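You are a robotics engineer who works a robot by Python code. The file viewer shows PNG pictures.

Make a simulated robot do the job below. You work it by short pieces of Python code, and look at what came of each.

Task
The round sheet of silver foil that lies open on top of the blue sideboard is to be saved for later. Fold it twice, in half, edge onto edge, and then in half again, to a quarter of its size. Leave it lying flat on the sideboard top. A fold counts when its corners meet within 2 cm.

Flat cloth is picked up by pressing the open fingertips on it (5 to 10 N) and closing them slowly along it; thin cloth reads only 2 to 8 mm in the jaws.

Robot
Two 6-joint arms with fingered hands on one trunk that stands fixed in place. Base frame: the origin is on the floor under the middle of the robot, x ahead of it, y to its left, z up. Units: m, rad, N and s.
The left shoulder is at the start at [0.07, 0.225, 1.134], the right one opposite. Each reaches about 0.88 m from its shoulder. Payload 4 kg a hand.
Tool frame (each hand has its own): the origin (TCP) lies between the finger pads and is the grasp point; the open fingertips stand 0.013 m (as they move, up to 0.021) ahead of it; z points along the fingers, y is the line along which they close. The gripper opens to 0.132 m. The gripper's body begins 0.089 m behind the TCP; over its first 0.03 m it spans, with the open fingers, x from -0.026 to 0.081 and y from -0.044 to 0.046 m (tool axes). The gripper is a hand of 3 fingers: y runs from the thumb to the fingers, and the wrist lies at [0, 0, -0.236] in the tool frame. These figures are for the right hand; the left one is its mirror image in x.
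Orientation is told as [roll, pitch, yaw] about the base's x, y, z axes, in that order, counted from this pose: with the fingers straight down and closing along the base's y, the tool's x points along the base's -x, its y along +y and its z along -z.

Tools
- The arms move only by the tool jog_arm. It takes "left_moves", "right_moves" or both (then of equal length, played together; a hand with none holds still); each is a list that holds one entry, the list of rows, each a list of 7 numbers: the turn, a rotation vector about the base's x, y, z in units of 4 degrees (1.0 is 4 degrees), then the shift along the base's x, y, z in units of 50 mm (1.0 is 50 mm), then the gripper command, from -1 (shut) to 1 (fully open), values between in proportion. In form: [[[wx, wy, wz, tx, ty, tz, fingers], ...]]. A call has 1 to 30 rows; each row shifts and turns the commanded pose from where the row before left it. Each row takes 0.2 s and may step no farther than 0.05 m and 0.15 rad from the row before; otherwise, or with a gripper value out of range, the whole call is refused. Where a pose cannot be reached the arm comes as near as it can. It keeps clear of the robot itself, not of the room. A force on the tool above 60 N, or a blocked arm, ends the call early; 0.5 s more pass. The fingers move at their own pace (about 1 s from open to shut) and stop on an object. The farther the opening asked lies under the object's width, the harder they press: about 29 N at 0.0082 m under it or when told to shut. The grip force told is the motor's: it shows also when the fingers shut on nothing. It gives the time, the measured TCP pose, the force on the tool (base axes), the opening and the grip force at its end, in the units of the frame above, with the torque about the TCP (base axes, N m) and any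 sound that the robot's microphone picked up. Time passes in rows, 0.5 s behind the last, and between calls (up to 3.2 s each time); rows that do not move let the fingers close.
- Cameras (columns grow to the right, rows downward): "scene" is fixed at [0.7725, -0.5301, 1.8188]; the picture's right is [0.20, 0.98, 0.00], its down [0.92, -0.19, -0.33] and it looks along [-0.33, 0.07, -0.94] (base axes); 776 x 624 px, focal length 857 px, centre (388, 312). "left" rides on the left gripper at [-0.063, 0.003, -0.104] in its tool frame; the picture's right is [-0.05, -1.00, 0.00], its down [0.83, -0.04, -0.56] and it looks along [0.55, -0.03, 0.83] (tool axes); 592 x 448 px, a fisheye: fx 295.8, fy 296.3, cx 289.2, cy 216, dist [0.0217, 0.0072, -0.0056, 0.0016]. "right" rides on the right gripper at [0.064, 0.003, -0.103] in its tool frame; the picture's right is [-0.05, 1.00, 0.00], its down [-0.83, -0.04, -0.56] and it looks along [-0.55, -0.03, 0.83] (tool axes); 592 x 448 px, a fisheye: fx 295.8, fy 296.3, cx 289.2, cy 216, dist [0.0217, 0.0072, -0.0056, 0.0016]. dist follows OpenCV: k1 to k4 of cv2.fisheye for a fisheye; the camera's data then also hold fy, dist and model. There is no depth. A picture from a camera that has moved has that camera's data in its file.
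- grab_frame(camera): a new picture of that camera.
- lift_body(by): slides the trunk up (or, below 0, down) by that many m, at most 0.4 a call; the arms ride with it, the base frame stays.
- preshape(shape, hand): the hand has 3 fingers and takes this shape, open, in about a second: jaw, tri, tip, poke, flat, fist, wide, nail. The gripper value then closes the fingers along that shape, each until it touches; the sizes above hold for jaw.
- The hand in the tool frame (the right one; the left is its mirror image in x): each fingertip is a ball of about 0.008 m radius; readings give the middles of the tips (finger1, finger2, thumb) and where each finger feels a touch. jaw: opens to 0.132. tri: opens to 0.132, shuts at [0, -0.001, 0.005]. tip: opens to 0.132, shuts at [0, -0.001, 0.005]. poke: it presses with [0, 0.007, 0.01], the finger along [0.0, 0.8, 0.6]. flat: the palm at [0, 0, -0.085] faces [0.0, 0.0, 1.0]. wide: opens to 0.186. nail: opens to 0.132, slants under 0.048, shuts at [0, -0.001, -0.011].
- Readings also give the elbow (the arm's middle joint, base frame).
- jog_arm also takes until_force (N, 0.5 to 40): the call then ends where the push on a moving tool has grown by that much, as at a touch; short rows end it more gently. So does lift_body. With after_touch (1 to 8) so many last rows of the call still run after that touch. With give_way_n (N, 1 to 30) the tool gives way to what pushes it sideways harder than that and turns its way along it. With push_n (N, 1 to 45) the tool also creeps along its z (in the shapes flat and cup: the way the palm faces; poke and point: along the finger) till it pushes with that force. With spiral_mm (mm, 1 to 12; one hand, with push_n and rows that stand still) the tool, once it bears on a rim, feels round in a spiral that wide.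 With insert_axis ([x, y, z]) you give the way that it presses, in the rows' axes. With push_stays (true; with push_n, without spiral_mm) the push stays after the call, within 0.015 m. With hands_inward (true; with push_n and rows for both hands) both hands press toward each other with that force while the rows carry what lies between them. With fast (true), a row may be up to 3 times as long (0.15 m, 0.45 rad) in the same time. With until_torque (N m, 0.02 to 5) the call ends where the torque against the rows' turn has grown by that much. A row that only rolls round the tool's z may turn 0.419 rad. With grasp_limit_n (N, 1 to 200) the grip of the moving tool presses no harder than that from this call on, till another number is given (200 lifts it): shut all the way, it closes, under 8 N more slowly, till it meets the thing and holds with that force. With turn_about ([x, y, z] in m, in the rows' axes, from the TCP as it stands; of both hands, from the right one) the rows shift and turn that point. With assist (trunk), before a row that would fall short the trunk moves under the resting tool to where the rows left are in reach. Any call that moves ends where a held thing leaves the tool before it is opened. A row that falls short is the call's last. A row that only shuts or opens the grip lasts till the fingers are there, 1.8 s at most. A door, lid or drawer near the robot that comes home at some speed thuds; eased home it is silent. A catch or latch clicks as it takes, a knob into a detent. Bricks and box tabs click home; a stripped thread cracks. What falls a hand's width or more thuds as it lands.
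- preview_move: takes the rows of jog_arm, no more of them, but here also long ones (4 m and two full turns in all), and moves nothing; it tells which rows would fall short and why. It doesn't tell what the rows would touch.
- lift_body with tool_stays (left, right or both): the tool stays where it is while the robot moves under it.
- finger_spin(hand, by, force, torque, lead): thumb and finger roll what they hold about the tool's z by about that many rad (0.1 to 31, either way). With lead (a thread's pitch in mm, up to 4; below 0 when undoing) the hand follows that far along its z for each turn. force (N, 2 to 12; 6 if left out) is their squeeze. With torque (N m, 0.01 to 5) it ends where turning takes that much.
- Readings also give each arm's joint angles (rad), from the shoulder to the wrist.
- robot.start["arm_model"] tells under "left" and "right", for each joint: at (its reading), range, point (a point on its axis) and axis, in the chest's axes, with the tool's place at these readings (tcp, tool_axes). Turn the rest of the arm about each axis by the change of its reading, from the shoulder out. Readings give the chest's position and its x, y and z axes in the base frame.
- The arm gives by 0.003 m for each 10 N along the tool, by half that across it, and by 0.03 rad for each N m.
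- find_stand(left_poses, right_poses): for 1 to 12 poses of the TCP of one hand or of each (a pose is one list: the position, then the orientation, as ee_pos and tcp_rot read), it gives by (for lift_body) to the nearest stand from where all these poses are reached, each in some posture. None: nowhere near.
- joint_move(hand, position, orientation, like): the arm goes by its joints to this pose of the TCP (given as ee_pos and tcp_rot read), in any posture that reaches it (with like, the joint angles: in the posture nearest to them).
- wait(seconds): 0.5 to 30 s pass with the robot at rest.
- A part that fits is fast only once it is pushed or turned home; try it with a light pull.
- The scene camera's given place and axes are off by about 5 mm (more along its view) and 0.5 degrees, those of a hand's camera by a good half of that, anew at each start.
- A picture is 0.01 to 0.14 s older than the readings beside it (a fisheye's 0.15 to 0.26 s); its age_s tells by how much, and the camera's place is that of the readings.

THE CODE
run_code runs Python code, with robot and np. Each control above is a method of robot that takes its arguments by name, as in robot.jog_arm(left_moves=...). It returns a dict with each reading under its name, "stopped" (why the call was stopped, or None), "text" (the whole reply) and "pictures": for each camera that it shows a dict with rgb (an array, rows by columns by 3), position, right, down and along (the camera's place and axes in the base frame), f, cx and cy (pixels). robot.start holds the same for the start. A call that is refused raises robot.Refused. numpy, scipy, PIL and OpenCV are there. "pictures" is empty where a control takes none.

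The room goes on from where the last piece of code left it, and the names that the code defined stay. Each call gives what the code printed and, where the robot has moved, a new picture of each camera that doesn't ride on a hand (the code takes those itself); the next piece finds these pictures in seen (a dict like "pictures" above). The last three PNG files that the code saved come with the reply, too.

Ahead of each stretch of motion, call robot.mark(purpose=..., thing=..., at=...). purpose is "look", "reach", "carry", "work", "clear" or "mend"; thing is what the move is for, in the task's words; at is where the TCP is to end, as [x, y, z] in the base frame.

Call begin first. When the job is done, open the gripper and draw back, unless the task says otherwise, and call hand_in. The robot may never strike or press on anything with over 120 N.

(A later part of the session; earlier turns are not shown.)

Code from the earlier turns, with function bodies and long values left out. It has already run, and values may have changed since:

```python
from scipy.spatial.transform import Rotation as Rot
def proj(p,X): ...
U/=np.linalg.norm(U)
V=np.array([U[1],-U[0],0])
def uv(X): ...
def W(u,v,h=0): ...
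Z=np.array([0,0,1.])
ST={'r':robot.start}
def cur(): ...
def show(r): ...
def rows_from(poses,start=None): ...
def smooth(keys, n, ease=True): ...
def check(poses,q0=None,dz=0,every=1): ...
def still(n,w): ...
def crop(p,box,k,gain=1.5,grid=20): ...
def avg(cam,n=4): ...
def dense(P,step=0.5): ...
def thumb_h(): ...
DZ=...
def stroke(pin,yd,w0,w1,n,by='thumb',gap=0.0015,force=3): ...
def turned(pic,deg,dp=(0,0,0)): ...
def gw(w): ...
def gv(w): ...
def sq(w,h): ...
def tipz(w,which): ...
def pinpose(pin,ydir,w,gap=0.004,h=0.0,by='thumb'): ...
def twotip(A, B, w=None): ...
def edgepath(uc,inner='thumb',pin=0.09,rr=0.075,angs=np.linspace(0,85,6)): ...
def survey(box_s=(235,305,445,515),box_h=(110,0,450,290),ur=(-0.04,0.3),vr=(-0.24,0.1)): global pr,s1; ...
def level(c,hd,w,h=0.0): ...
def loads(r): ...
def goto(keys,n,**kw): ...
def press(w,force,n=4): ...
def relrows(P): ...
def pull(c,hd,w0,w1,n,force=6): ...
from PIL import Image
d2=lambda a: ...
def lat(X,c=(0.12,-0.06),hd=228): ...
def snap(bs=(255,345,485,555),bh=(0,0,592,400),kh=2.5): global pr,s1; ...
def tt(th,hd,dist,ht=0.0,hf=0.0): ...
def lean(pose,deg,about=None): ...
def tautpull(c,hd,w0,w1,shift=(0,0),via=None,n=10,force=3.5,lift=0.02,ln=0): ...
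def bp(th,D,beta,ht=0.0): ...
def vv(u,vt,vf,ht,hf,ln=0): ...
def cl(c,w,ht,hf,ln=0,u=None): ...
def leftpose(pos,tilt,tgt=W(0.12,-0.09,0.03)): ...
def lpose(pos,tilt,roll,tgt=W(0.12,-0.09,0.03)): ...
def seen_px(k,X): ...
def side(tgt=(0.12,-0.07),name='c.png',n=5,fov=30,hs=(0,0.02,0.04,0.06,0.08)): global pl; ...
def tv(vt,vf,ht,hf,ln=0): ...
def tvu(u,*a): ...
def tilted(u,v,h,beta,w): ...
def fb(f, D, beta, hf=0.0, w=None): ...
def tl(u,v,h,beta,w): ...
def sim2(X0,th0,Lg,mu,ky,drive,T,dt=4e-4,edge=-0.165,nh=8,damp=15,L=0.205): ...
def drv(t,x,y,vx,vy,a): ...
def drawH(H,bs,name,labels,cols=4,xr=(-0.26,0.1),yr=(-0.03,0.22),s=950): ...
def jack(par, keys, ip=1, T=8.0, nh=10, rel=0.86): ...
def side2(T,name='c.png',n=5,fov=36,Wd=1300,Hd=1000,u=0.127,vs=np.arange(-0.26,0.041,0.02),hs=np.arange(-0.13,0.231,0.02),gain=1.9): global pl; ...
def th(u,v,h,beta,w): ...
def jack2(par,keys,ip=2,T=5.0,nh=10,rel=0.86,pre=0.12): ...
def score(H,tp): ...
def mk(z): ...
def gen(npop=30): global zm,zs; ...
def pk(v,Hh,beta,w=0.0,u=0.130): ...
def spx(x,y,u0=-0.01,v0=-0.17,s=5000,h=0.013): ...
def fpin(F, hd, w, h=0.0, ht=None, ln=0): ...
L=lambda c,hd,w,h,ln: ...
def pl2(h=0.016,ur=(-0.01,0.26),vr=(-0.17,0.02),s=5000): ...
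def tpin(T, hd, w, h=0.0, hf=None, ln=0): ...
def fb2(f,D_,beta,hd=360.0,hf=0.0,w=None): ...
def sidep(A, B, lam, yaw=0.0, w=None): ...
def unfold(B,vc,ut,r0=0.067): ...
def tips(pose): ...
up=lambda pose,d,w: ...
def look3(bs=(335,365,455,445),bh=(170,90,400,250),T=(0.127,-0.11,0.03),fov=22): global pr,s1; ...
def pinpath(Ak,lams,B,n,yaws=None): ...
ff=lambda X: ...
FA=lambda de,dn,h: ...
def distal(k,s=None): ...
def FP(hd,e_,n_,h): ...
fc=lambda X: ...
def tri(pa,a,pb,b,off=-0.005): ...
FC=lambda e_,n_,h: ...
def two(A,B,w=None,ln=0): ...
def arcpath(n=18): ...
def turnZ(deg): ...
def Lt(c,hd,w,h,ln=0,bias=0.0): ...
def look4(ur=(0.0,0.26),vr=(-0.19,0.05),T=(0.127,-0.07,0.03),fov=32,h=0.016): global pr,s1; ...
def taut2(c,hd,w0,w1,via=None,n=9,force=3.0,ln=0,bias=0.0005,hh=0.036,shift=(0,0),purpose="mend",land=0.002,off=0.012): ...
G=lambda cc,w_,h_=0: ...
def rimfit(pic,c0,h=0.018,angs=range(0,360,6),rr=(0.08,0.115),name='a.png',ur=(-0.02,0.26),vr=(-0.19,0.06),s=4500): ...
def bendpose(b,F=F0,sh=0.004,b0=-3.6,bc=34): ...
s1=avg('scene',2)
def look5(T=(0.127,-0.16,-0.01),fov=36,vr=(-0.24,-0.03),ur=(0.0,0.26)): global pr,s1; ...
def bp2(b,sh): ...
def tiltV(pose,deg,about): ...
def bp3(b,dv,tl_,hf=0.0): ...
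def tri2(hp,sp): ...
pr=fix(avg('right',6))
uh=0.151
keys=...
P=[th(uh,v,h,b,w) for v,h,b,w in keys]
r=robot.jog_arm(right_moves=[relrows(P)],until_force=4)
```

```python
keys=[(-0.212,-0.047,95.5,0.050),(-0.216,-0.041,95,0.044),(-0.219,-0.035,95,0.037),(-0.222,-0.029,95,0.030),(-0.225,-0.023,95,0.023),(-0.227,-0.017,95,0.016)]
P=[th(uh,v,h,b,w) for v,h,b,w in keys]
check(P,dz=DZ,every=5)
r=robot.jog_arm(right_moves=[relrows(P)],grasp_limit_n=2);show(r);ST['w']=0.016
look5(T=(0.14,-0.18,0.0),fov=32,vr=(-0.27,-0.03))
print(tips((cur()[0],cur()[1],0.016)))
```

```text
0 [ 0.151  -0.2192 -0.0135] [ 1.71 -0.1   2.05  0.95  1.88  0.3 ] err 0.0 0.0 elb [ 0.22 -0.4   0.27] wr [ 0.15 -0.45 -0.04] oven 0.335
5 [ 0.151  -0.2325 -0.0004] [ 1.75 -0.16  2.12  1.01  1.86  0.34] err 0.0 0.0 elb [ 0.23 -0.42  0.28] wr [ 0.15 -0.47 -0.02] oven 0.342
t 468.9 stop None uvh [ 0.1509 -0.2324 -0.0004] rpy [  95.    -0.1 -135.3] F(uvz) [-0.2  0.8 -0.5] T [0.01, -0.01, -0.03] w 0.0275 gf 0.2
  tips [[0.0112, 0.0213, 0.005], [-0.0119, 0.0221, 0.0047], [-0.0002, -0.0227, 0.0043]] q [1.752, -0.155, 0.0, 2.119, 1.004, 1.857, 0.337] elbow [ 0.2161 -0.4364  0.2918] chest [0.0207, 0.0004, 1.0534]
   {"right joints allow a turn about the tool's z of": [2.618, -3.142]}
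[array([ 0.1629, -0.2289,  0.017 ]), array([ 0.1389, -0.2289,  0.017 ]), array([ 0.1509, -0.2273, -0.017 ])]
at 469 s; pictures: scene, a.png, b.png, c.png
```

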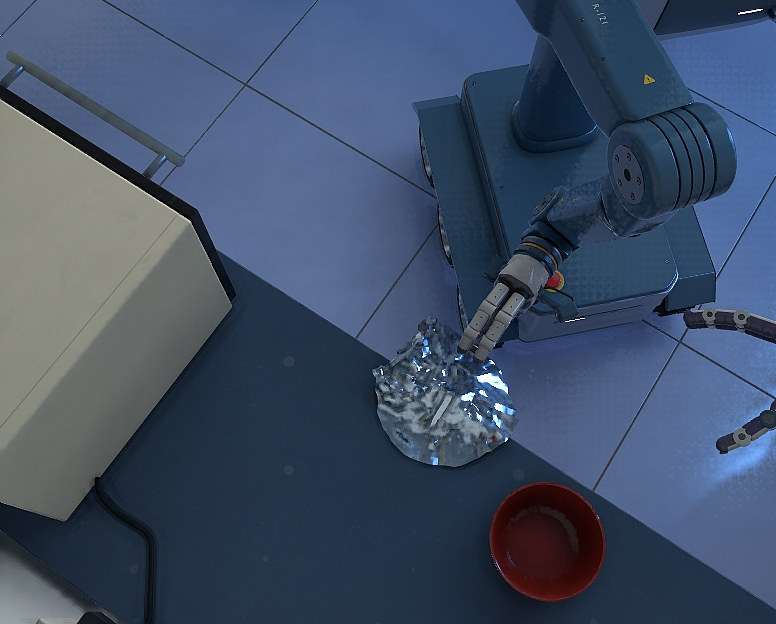

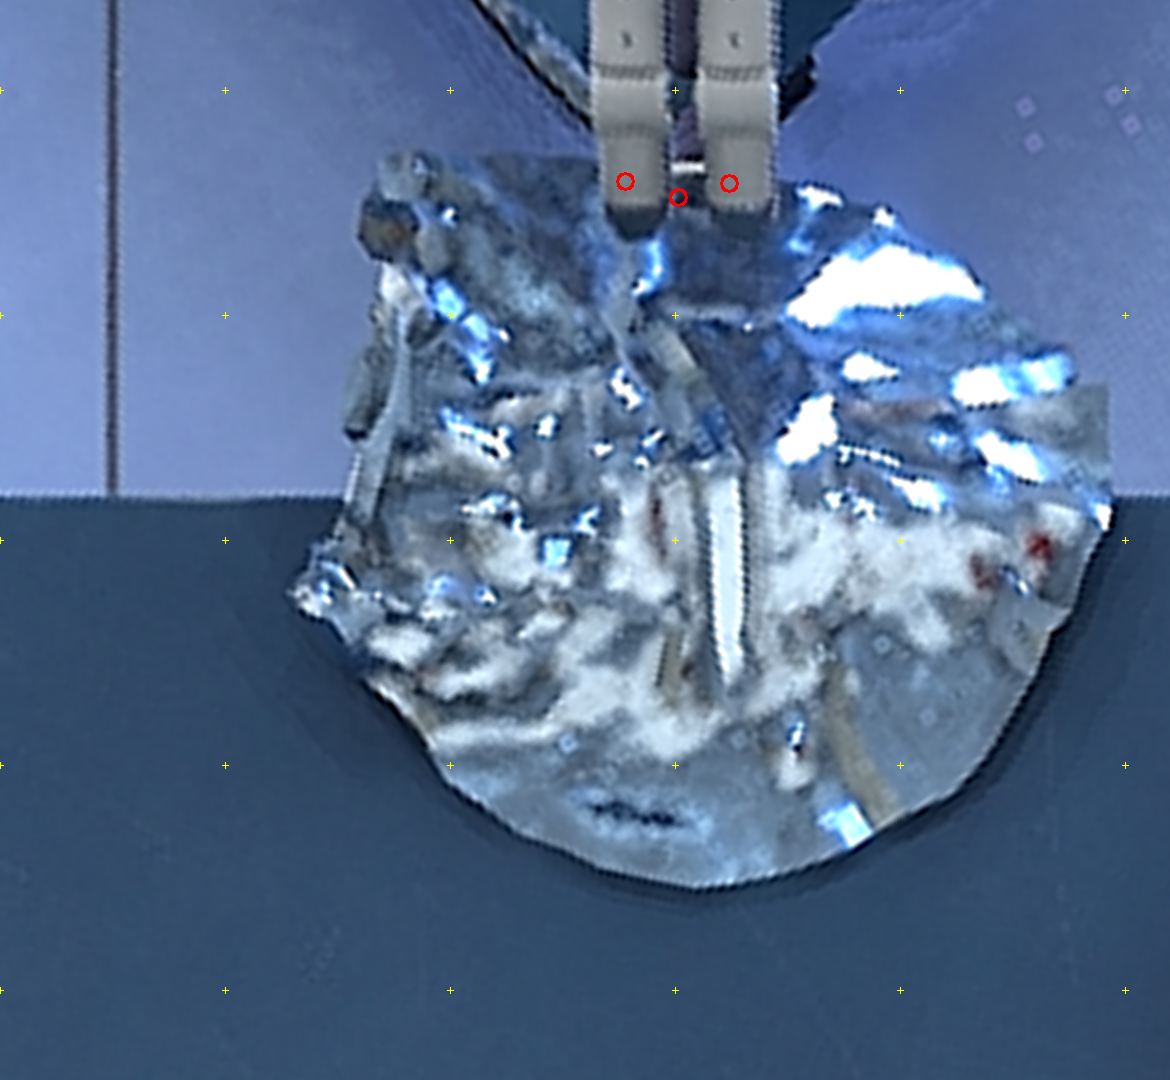

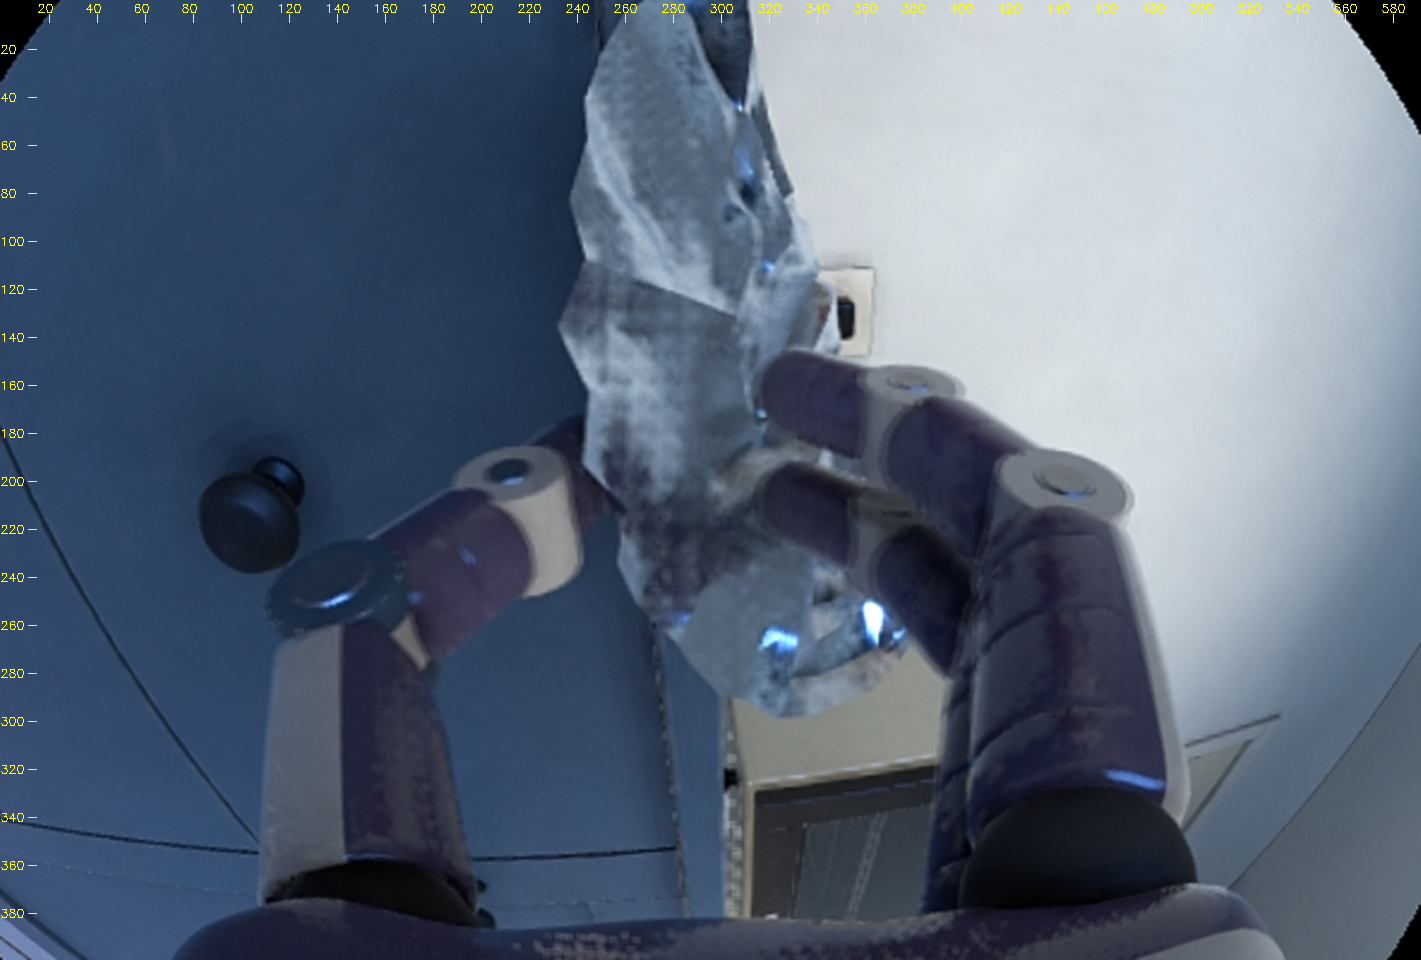

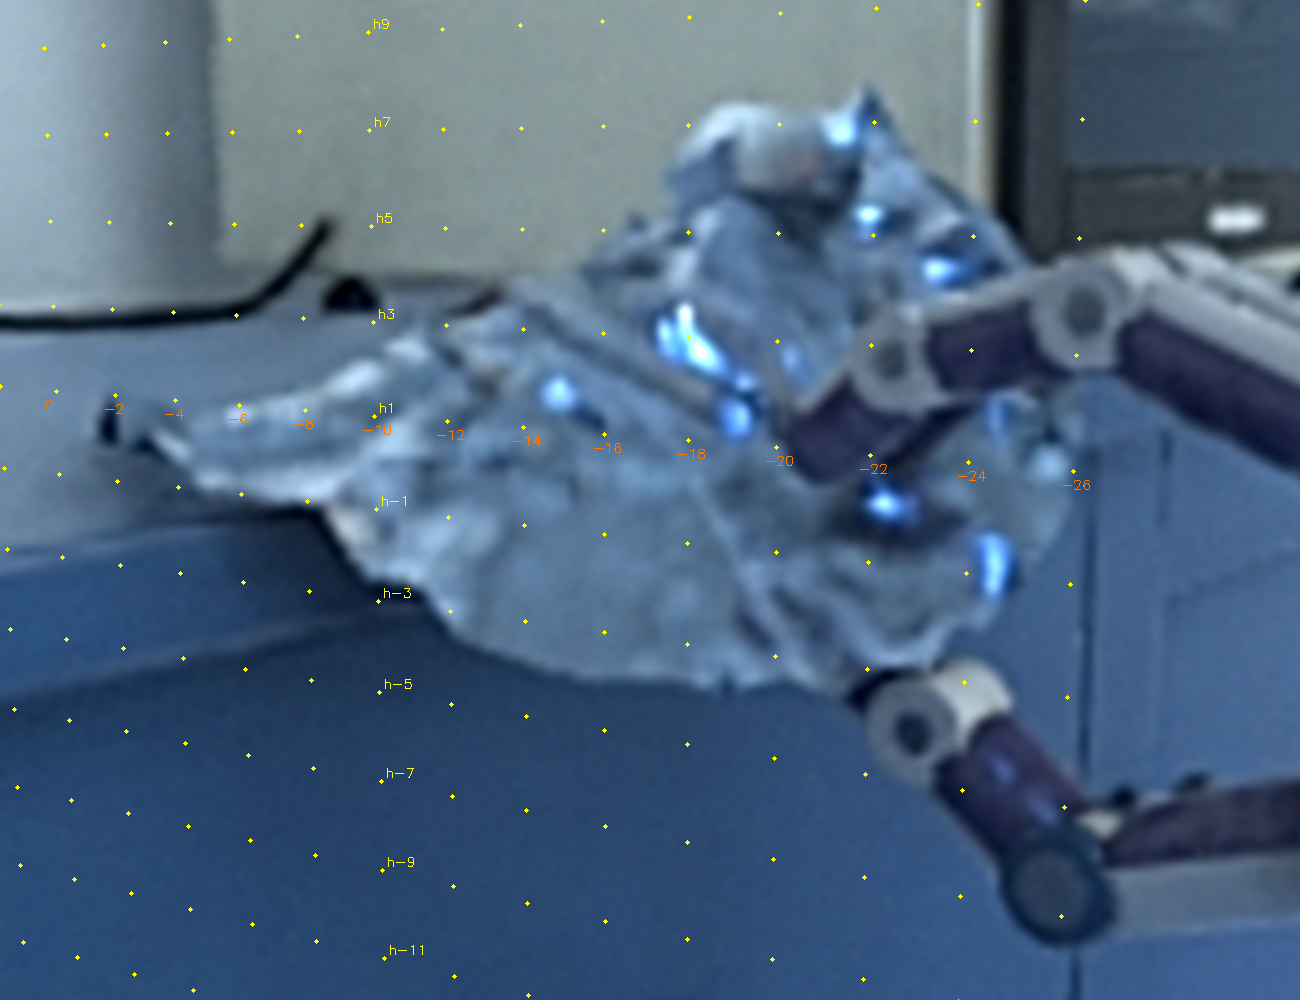

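```python
r=robot.jog_arm(right_moves=[still(1,0.0)],grasp_limit_n=2.5);show(r);ST['w']=0.0
r=robot.wait(seconds=0.5);show(r)
look5(T=(0.14,-0.18,0.0),fov=32,vr=(-0.27,-0.03))
print(tips((cur()[0],cur()[1],0.0)))
```

```text
t 471.0 stop None uvh [ 0.1509 -0.2322 -0.0004] rpy [  95.1   -0.1 -135.3] F(uvz) [0.4 0.1 0.3] T [0.0, -0.01, 0.0] w 0.0001 gf 2.4
  tips [[0.0118, 0.0036, 0.0067], [-0.0125, 0.003, 0.0059], [0.0004, -0.0063, 0.0058]] q [1.752, -0.155, 0.0, 2.117, 1.005, 1.857, 0.337] elbow [ 0.2161 -0.4364  0.2918] chest [0.0207, 0.0003, 1.0534]
   {'left_mean force': [-0.08, 0.18, -0.03], 'right_mean force': [0.01, 0.13, 0.0], "right joints allow a turn about the tool's z of": [2.618, -3.142]}
t 471.5 stop None uvh [ 0.1509 -0.2322 -0.0004] rpy [  95.1   -0.1 -135.3] F(uvz) [-0.1 -0.1  0.1] T [0.02, 0.01, 0.01] w 0.0001 gf 2.5
  tips [[0.0118, 0.0036, 0.0067], [-0.0125, 0.003, 0.0059], [0.0004, -0.0063, 0.0058]] q [1.752, -0.155, 0.0, 2.117, 1.005, 1.857, 0.337] elbow [ 0.2161 -0.4364  0.2918] chest [0.0207, 0.0003, 1.0534]
   {'left_mean force': [-0.17, 0.06, 0.52], 'right_mean force': [-0.28, -0.33, 0.07]}
[array([ 0.1629, -0.2281,  0.009 ]), array([ 0.1389, -0.228 ,  0.009 ]), array([ 0.1509, -0.2278, -0.009 ])]
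at 472 s; pictures: scene, a.png, b.png, c.png
```

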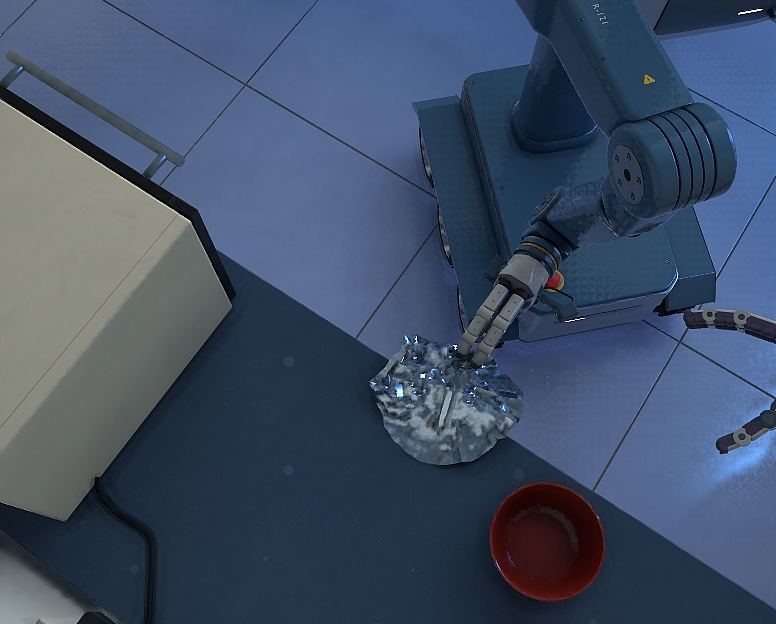

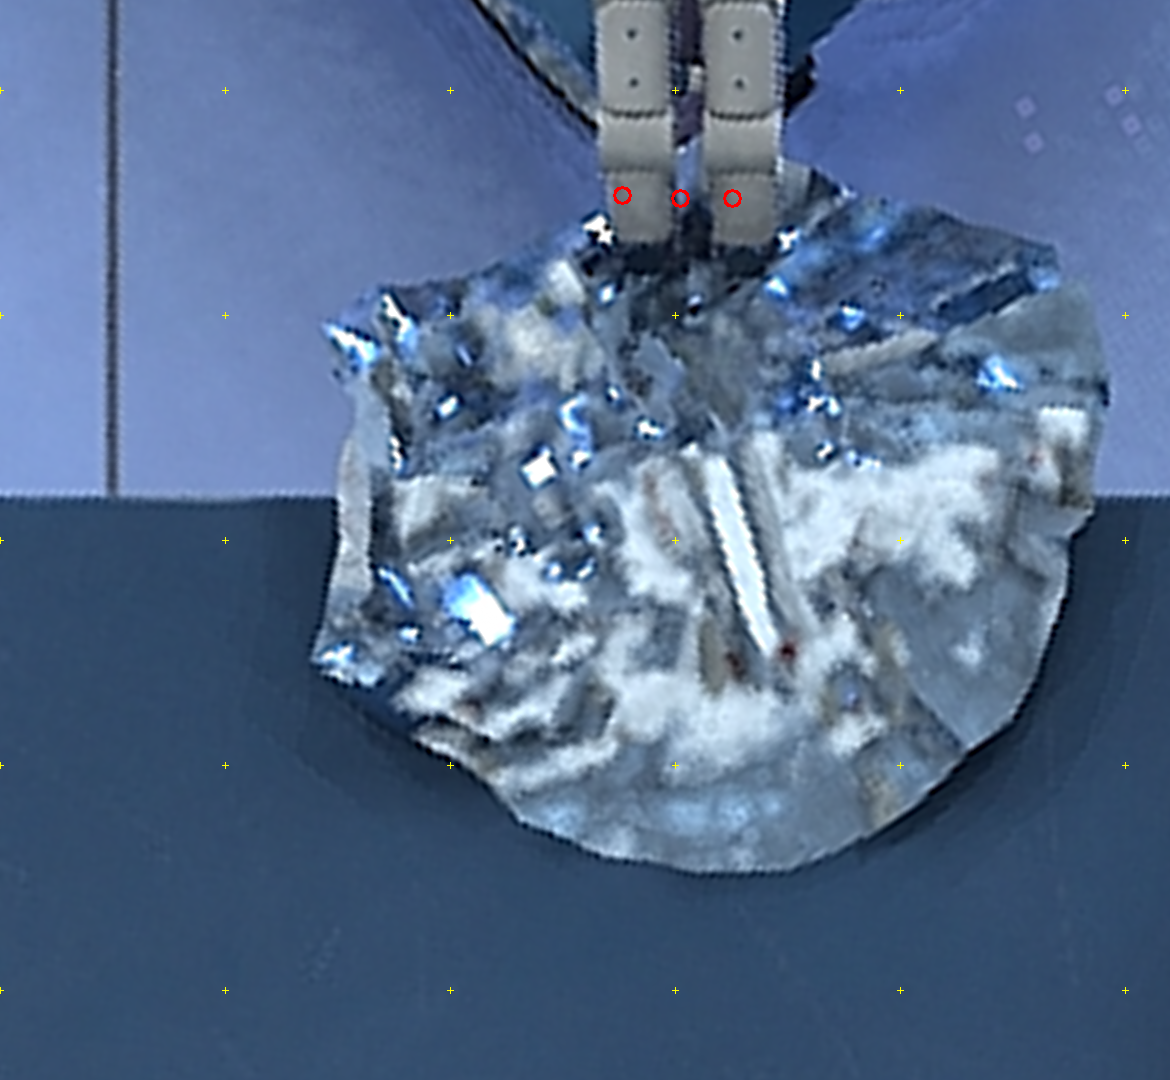

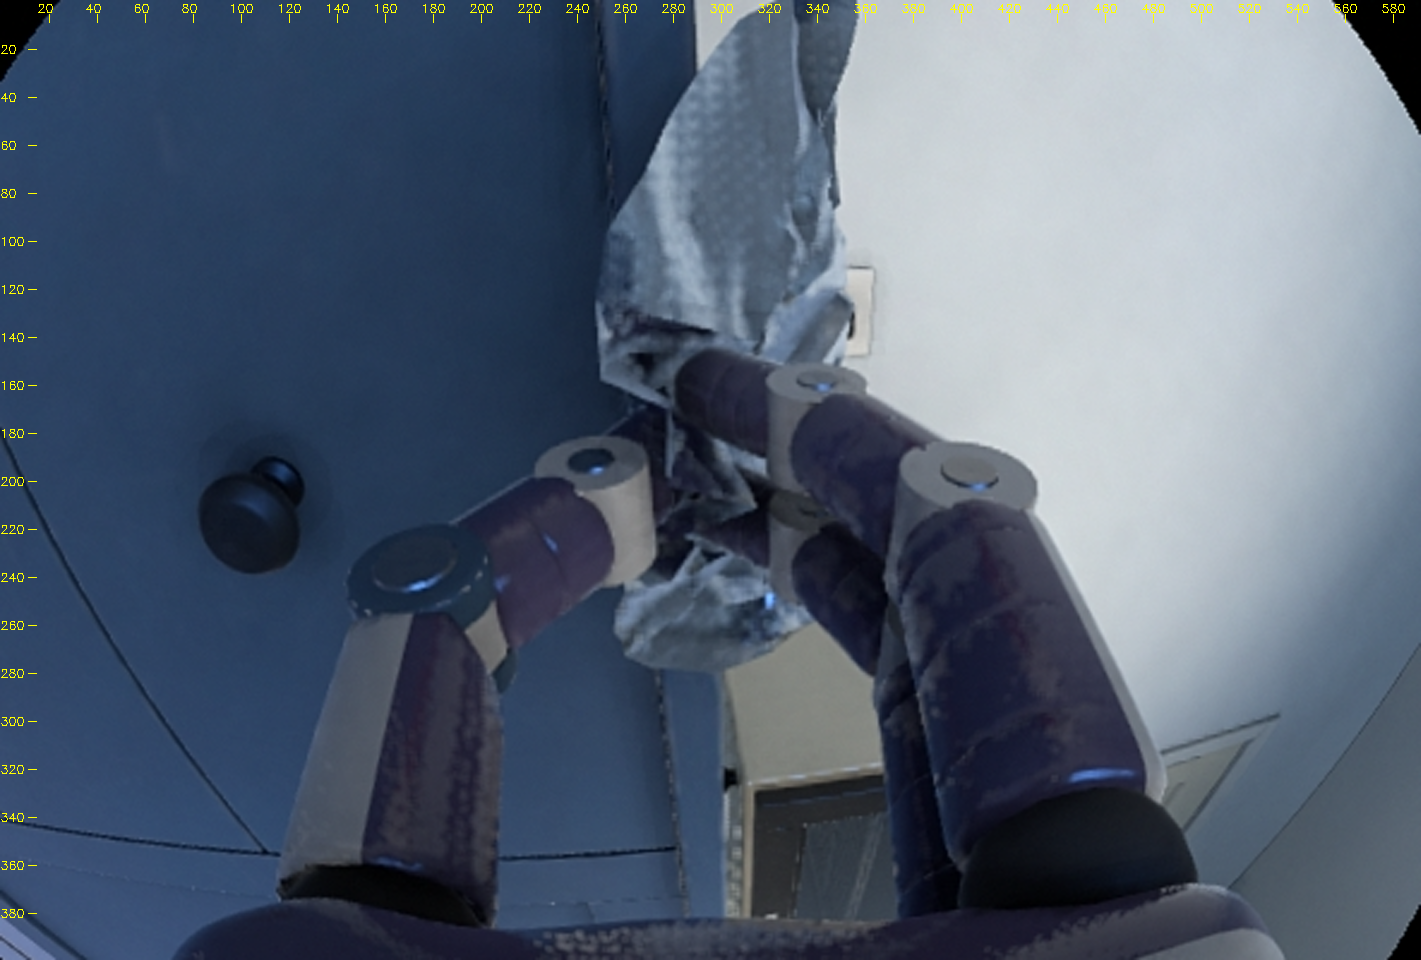

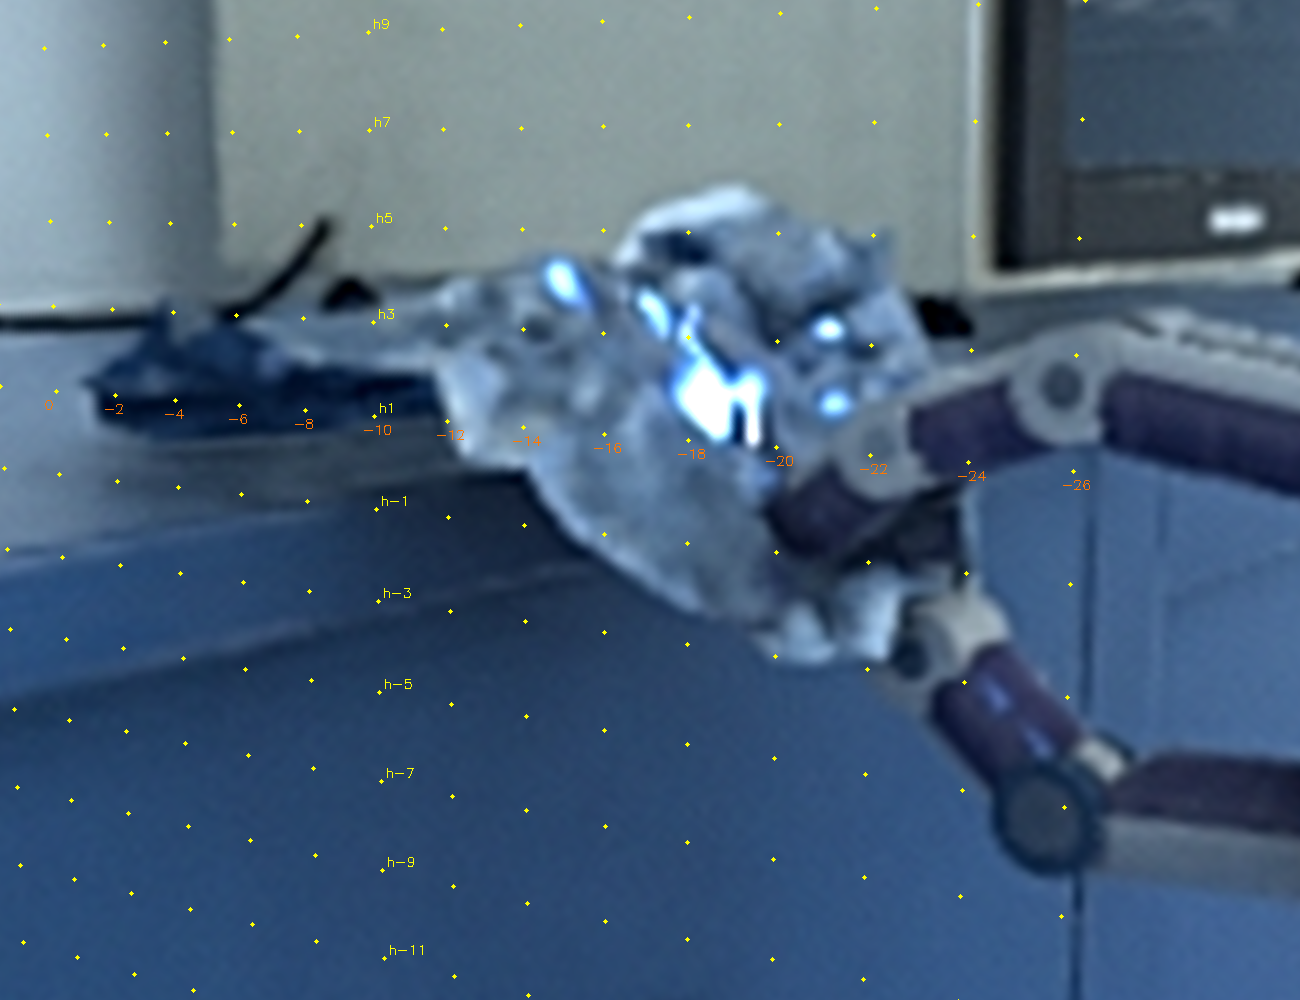

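```python
def Ry_(a):
    a=np.radians(a);return np.array([[np.cos(a),0,np.sin(a)],[0,1,0],[-np.sin(a),0,np.cos(a)]])
def pkr(v,Hh,beta,w=0.0,u=0.135,phi=0.0,yaw=0.0):
    p,Rm,_=tl(u,v,Hh+0.0105,beta,w);Rm=Rm@Ry_(phi)
    if yaw: Rm=Rot.from_rotvec(-np.radians(yaw)*Z).as_matrix()@Rm if False else turnZ(yaw)@Rm
    return (p-0.006*Rm[:,2],Rm,w)
c0=(cur()[0],cur()[1],0.0)
K=[c0,pkr(-0.205,0.052,82,u=0.147,phi=-4),pkr(-0.163,0.125,60,u=0.141,phi=-8),pkr(-0.100,0.188,34,u=0.135,phi=-11)]
for k in K: print(uv(k[0])[0],[np.round(k[1][:,2]@a,2) for a in (U,V,Z)])
check(K,dz=DZ)
```

```text
[ 0.1509 -0.2322 -0.0004] [0.0, 1.0, 0.09]
[ 0.1474 -0.2109  0.0633] [-0.07, 0.99, -0.14]
[ 0.1418 -0.1681  0.1385] [-0.14, 0.86, -0.5]
[ 0.1361 -0.1033  0.2034] [-0.19, 0.55, -0.81]
0 [ 0.1509 -0.2322 -0.0004] [ 1.75 -0.16  2.12  1.01  1.86  0.34] err 0.0 0.0 elb [ 0.23 -0.42  0.28] wr [ 0.15 -0.47 -0.02] oven 0.342
1 [ 0.1474 -0.2109  0.0633] [ 2.17 -0.17  2.34  0.97  1.46  0.21] err 0.0 0.0 elb [ 0.21 -0.45  0.41] wr [ 0.16 -0.44  0.1 ] oven 0.332
2 [ 0.1418 -0.1681  0.1385] [ 2.71  0.18  2.3   1.1   0.97 -0.56] err 0.0 0.0 elb [ 0.05 -0.45  0.54] wr [ 0.17 -0.37  0.26] oven 0.307
3 [ 0.1361 -0.1033  0.2034] [ 2.82  0.42  1.77  1.95  0.95 -1.79] err 0.0 0.0 elb [-0.03 -0.43  0.53] wr [ 0.18 -0.23  0.4 ] oven 0.283
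at 472 s; pictures: none, as the robot has not moved
```

```python
P=smooth(K,20)
rows=rows_from(P)
pv=robot.preview_move(right_moves=[rows]);print(pv['text'][:400])
robot.mark(purpose="work",thing="foil, first fold",at=list(map(float,K[-1][0])))
r=robot.jog_arm(right_moves=[rows],grasp_limit_n=2.5);show(r)
look4(T=(0.135,-0.11,0.11),fov=44)
Image.fromarray(crop(pr,(0,0,592,448),2.2,1.4)).save('b.png')
```

```text
every row is in reach
right fingertips at the last pose, as now bent (base frame): [[0.578, -0.465, 0.988], [0.559, -0.479, 0.992], [0.563, -0.466, 0.985]]
t 476.7 stop None uvh [ 0.1333 -0.1038  0.204 ] rpy [  34.7   -9.2 -141.6] F(uvz) [-0.6  0.4  0.2] T [-0.04, -0.01, -0.02] w 0.0001 gf 2.3
  tips [[0.0118, 0.0036, 0.0067], [-0.0125, 0.003, 0.0059], [-0.0008, -0.0059, 0.0052]] q [2.82, 0.421, 0.0, 1.772, 1.946, 0.955, -1.787] elbow [-0.0537 -0.4448  0.5335] chest [0.0206, 0.0001, 1.0534]
   {"right joints allow a turn about the tool's z of": [4.712, -1.047]}
at 477 s; pictures: scene, a.png, c.png, b.png
```

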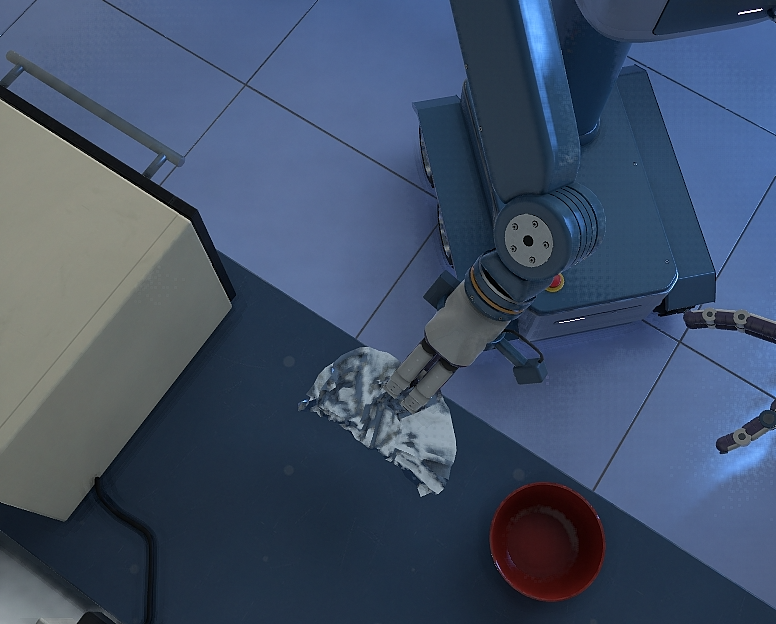

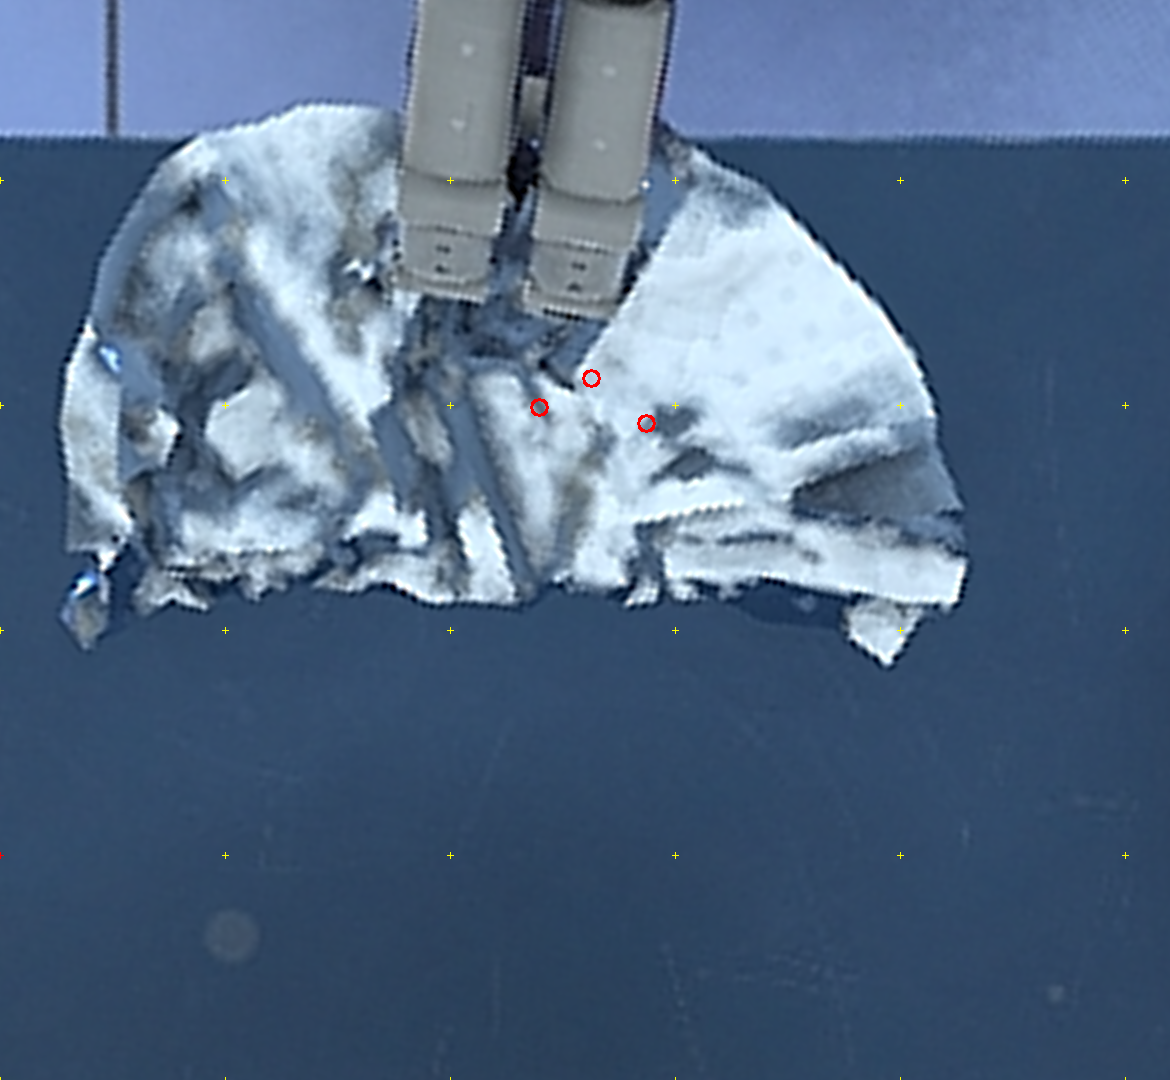

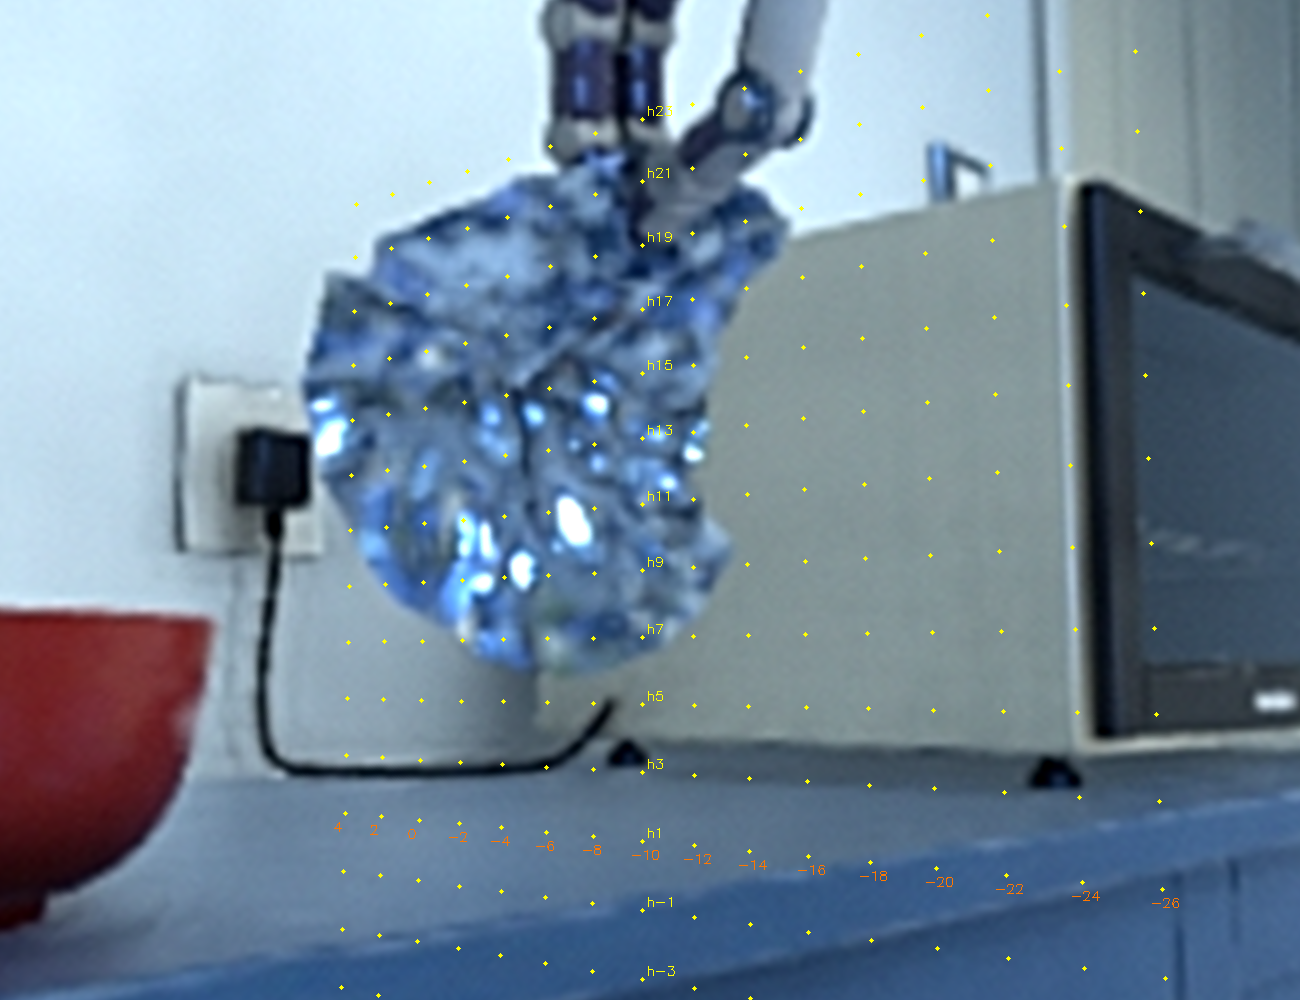

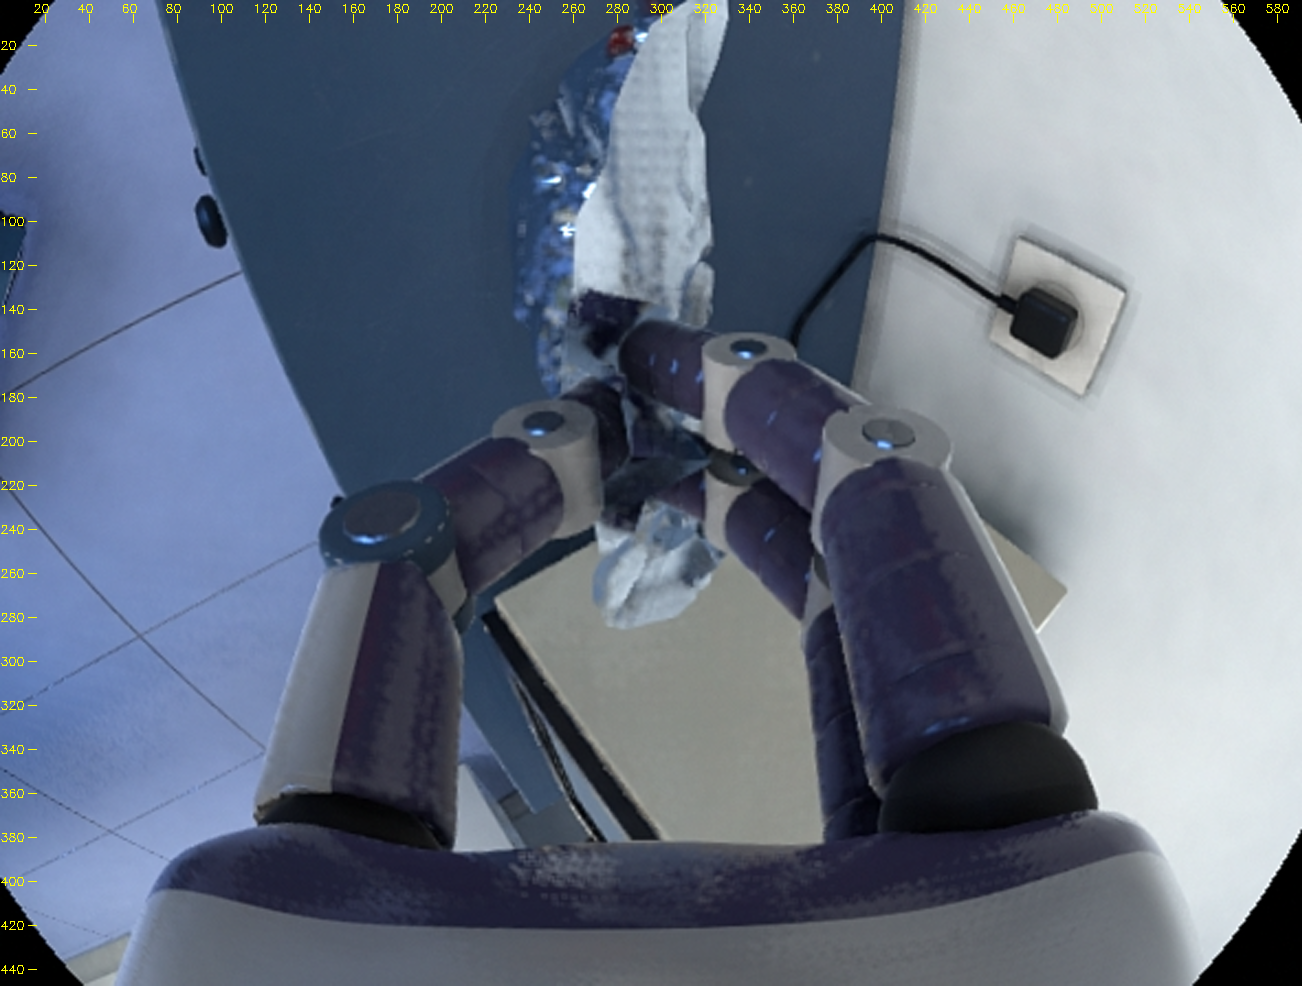

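```python
def tri3(pp,sp,ur=(0,0.26),vr=(-0.19,0.05),h=0.016,sc=4500):
    o1=np.array(s1['position']);X=W(ur[0]+pp[0]/sc,vr[0]+pp[1]/sc-0.004,h);d1=X-o1;d1/=np.linalg.norm(d1);o2,d2_=ST['sv'](*sp);d2_=d2_/np.linalg.norm(d2_)
    t=np.linalg.lstsq(np.c_[d1,-d2_],o2-o1,rcond=None)[0];A=o1+t[0]*d1;B=o2+t[1]*d2_;return uv(A)[0],uv(B)[0]
for pp,sp in [((962,590),(305,385)),((525,598),(520,390)),((85,600),(700,470)),((70,540),(715,370)),((330,103),(788,235)),((940,450),(330,272))]:
    print(pp,sp,tri3(pp,sp))
for hp,sp in [((235,120),(560,672)),((233,145),(600,668)),((240,60),(520,665))]:
    print(hp,sp,tri2(hp,sp))
side2((0.135,-0.08,0.13),fov=28,n=8,gain=1.7)
```

```text
(962, 590) (305, 385) (array([ 0.2169, -0.0443,  0.1406]), array([ 0.213 , -0.0474,  0.1412]))
(525, 598) (520, 390) (array([ 0.1328, -0.0415,  0.1496]), array([ 0.1275, -0.047 ,  0.151 ]))
(85, 600) (700, 470) (array([ 0.0439, -0.0438,  0.1308]), array([ 0.039 , -0.0501,  0.1327]))
(70, 540) (715, 370) (array([ 0.0485, -0.0502,  0.1652]), array([ 0.0417, -0.0595,  0.1682]))
(330, 103) (788, 235) (array([ 0.1019, -0.1265,  0.1907]), array([ 0.0976, -0.1336,  0.1932]))
(940, 450) (330, 272) (array([ 0.2135, -0.0661,  0.1714]), array([ 0.2171, -0.0632,  0.1707]))
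(235, 120) (560, 672) (array([ 0.1034, -0.0635,  0.0606]), array([ 0.114 , -0.0528,  0.0596]))
(233, 145) (600, 668) (array([ 0.0825, -0.0707,  0.0639]), array([ 0.0973, -0.0549,  0.0609]))
(240, 60) (520, 665) (array([ 0.1548, -0.0527,  0.0638]), array([ 0.143 , -0.0641,  0.0618]))
at 477 s; pictures: c.png
```

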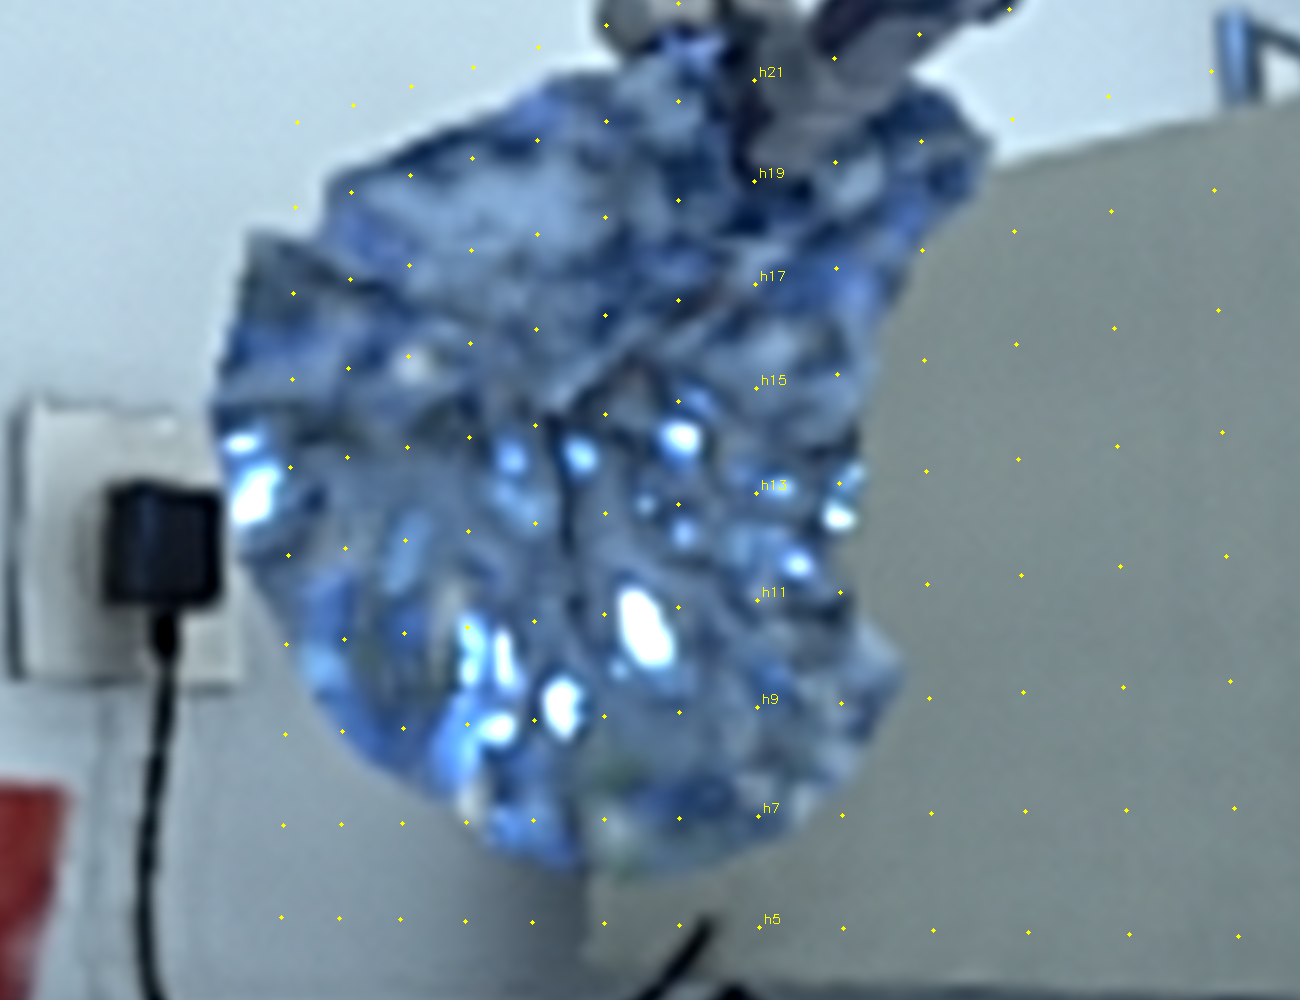

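```python
c0=(cur()[0],cur()[1],0.0)
K=[c0,pkr(-0.122,0.172,23,phi=-11.3),pkr(-0.136,0.156,16,phi=-11.5)]
check(K,dz=DZ)
P=smooth(K,12);rows=rows_from(P)
pv=robot.preview_move(right_moves=[rows]);print(pv['text'][:200])
robot.mark(purpose="work",thing="foil, first fold",at=list(map(float,pkr(-0.117,0.028,63,phi=-11.5)[0])))
r=robot.jog_arm(right_moves=[rows],grasp_limit_n=2.5);show(r)
look4(T=(0.135,-0.12,0.08),fov=34)
Image.fromarray(crop(pr,(0,0,592,448),2.2,1.4)).save('b.png')
```

```text
0 [ 0.1333 -0.1038  0.204 ] [ 2.83  0.42  1.78  1.94  0.96 -1.78] err 0.0 0.0 elb [-0.04 -0.43  0.53] wr [ 0.18 -0.23  0.4 ] oven 0.28
1 [ 0.1362 -0.1243  0.1879] [ 2.79  0.42  1.69  2.19  1.03 -2.  ] err 0.0 0.0 elb [-0.03 -0.42  0.53] wr [ 0.18 -0.21  0.4 ] oven 0.284
2 [ 0.1362 -0.1376  0.1722] [ 2.75  0.43  1.65  2.31  1.08 -2.1 ] err 0.0 0.0 elb [-0.02 -0.41  0.52] wr [ 0.18 -0.2   0.39] oven 0.284
every row is in reach
right fingertips at the last pose, as now bent (base frame): [[0.555, -0.438, 0.953], [0.537, -0.453, 0.959], [0.539, -0.438, 0.955]]
t 479.5 stop None uvh [ 0.1378 -0.1363  0.1713] rpy [  16.1  -11.5 -138.9] F(uvz) [-0.7  0.7  0.8] T [0.0, -0.01, -0.01] w 0.0001 gf 2.3
  tips [[0.0118, 0.0036, 0.0067], [-0.0125, 0.003, 0.0059], [-0.0008, -0.0059, 0.0052]] q [2.731, 0.424, 0.0, 1.63, 2.318, 1.086, -2.108] elbow [-0.038  -0.4276  0.5218] chest [0.0208, 0.0003, 1.0534]
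   {"right joints allow a turn about the tool's z of": [5.061, -0.873]}
at 480 s; pictures: scene, a.png, c.png, b.png
```

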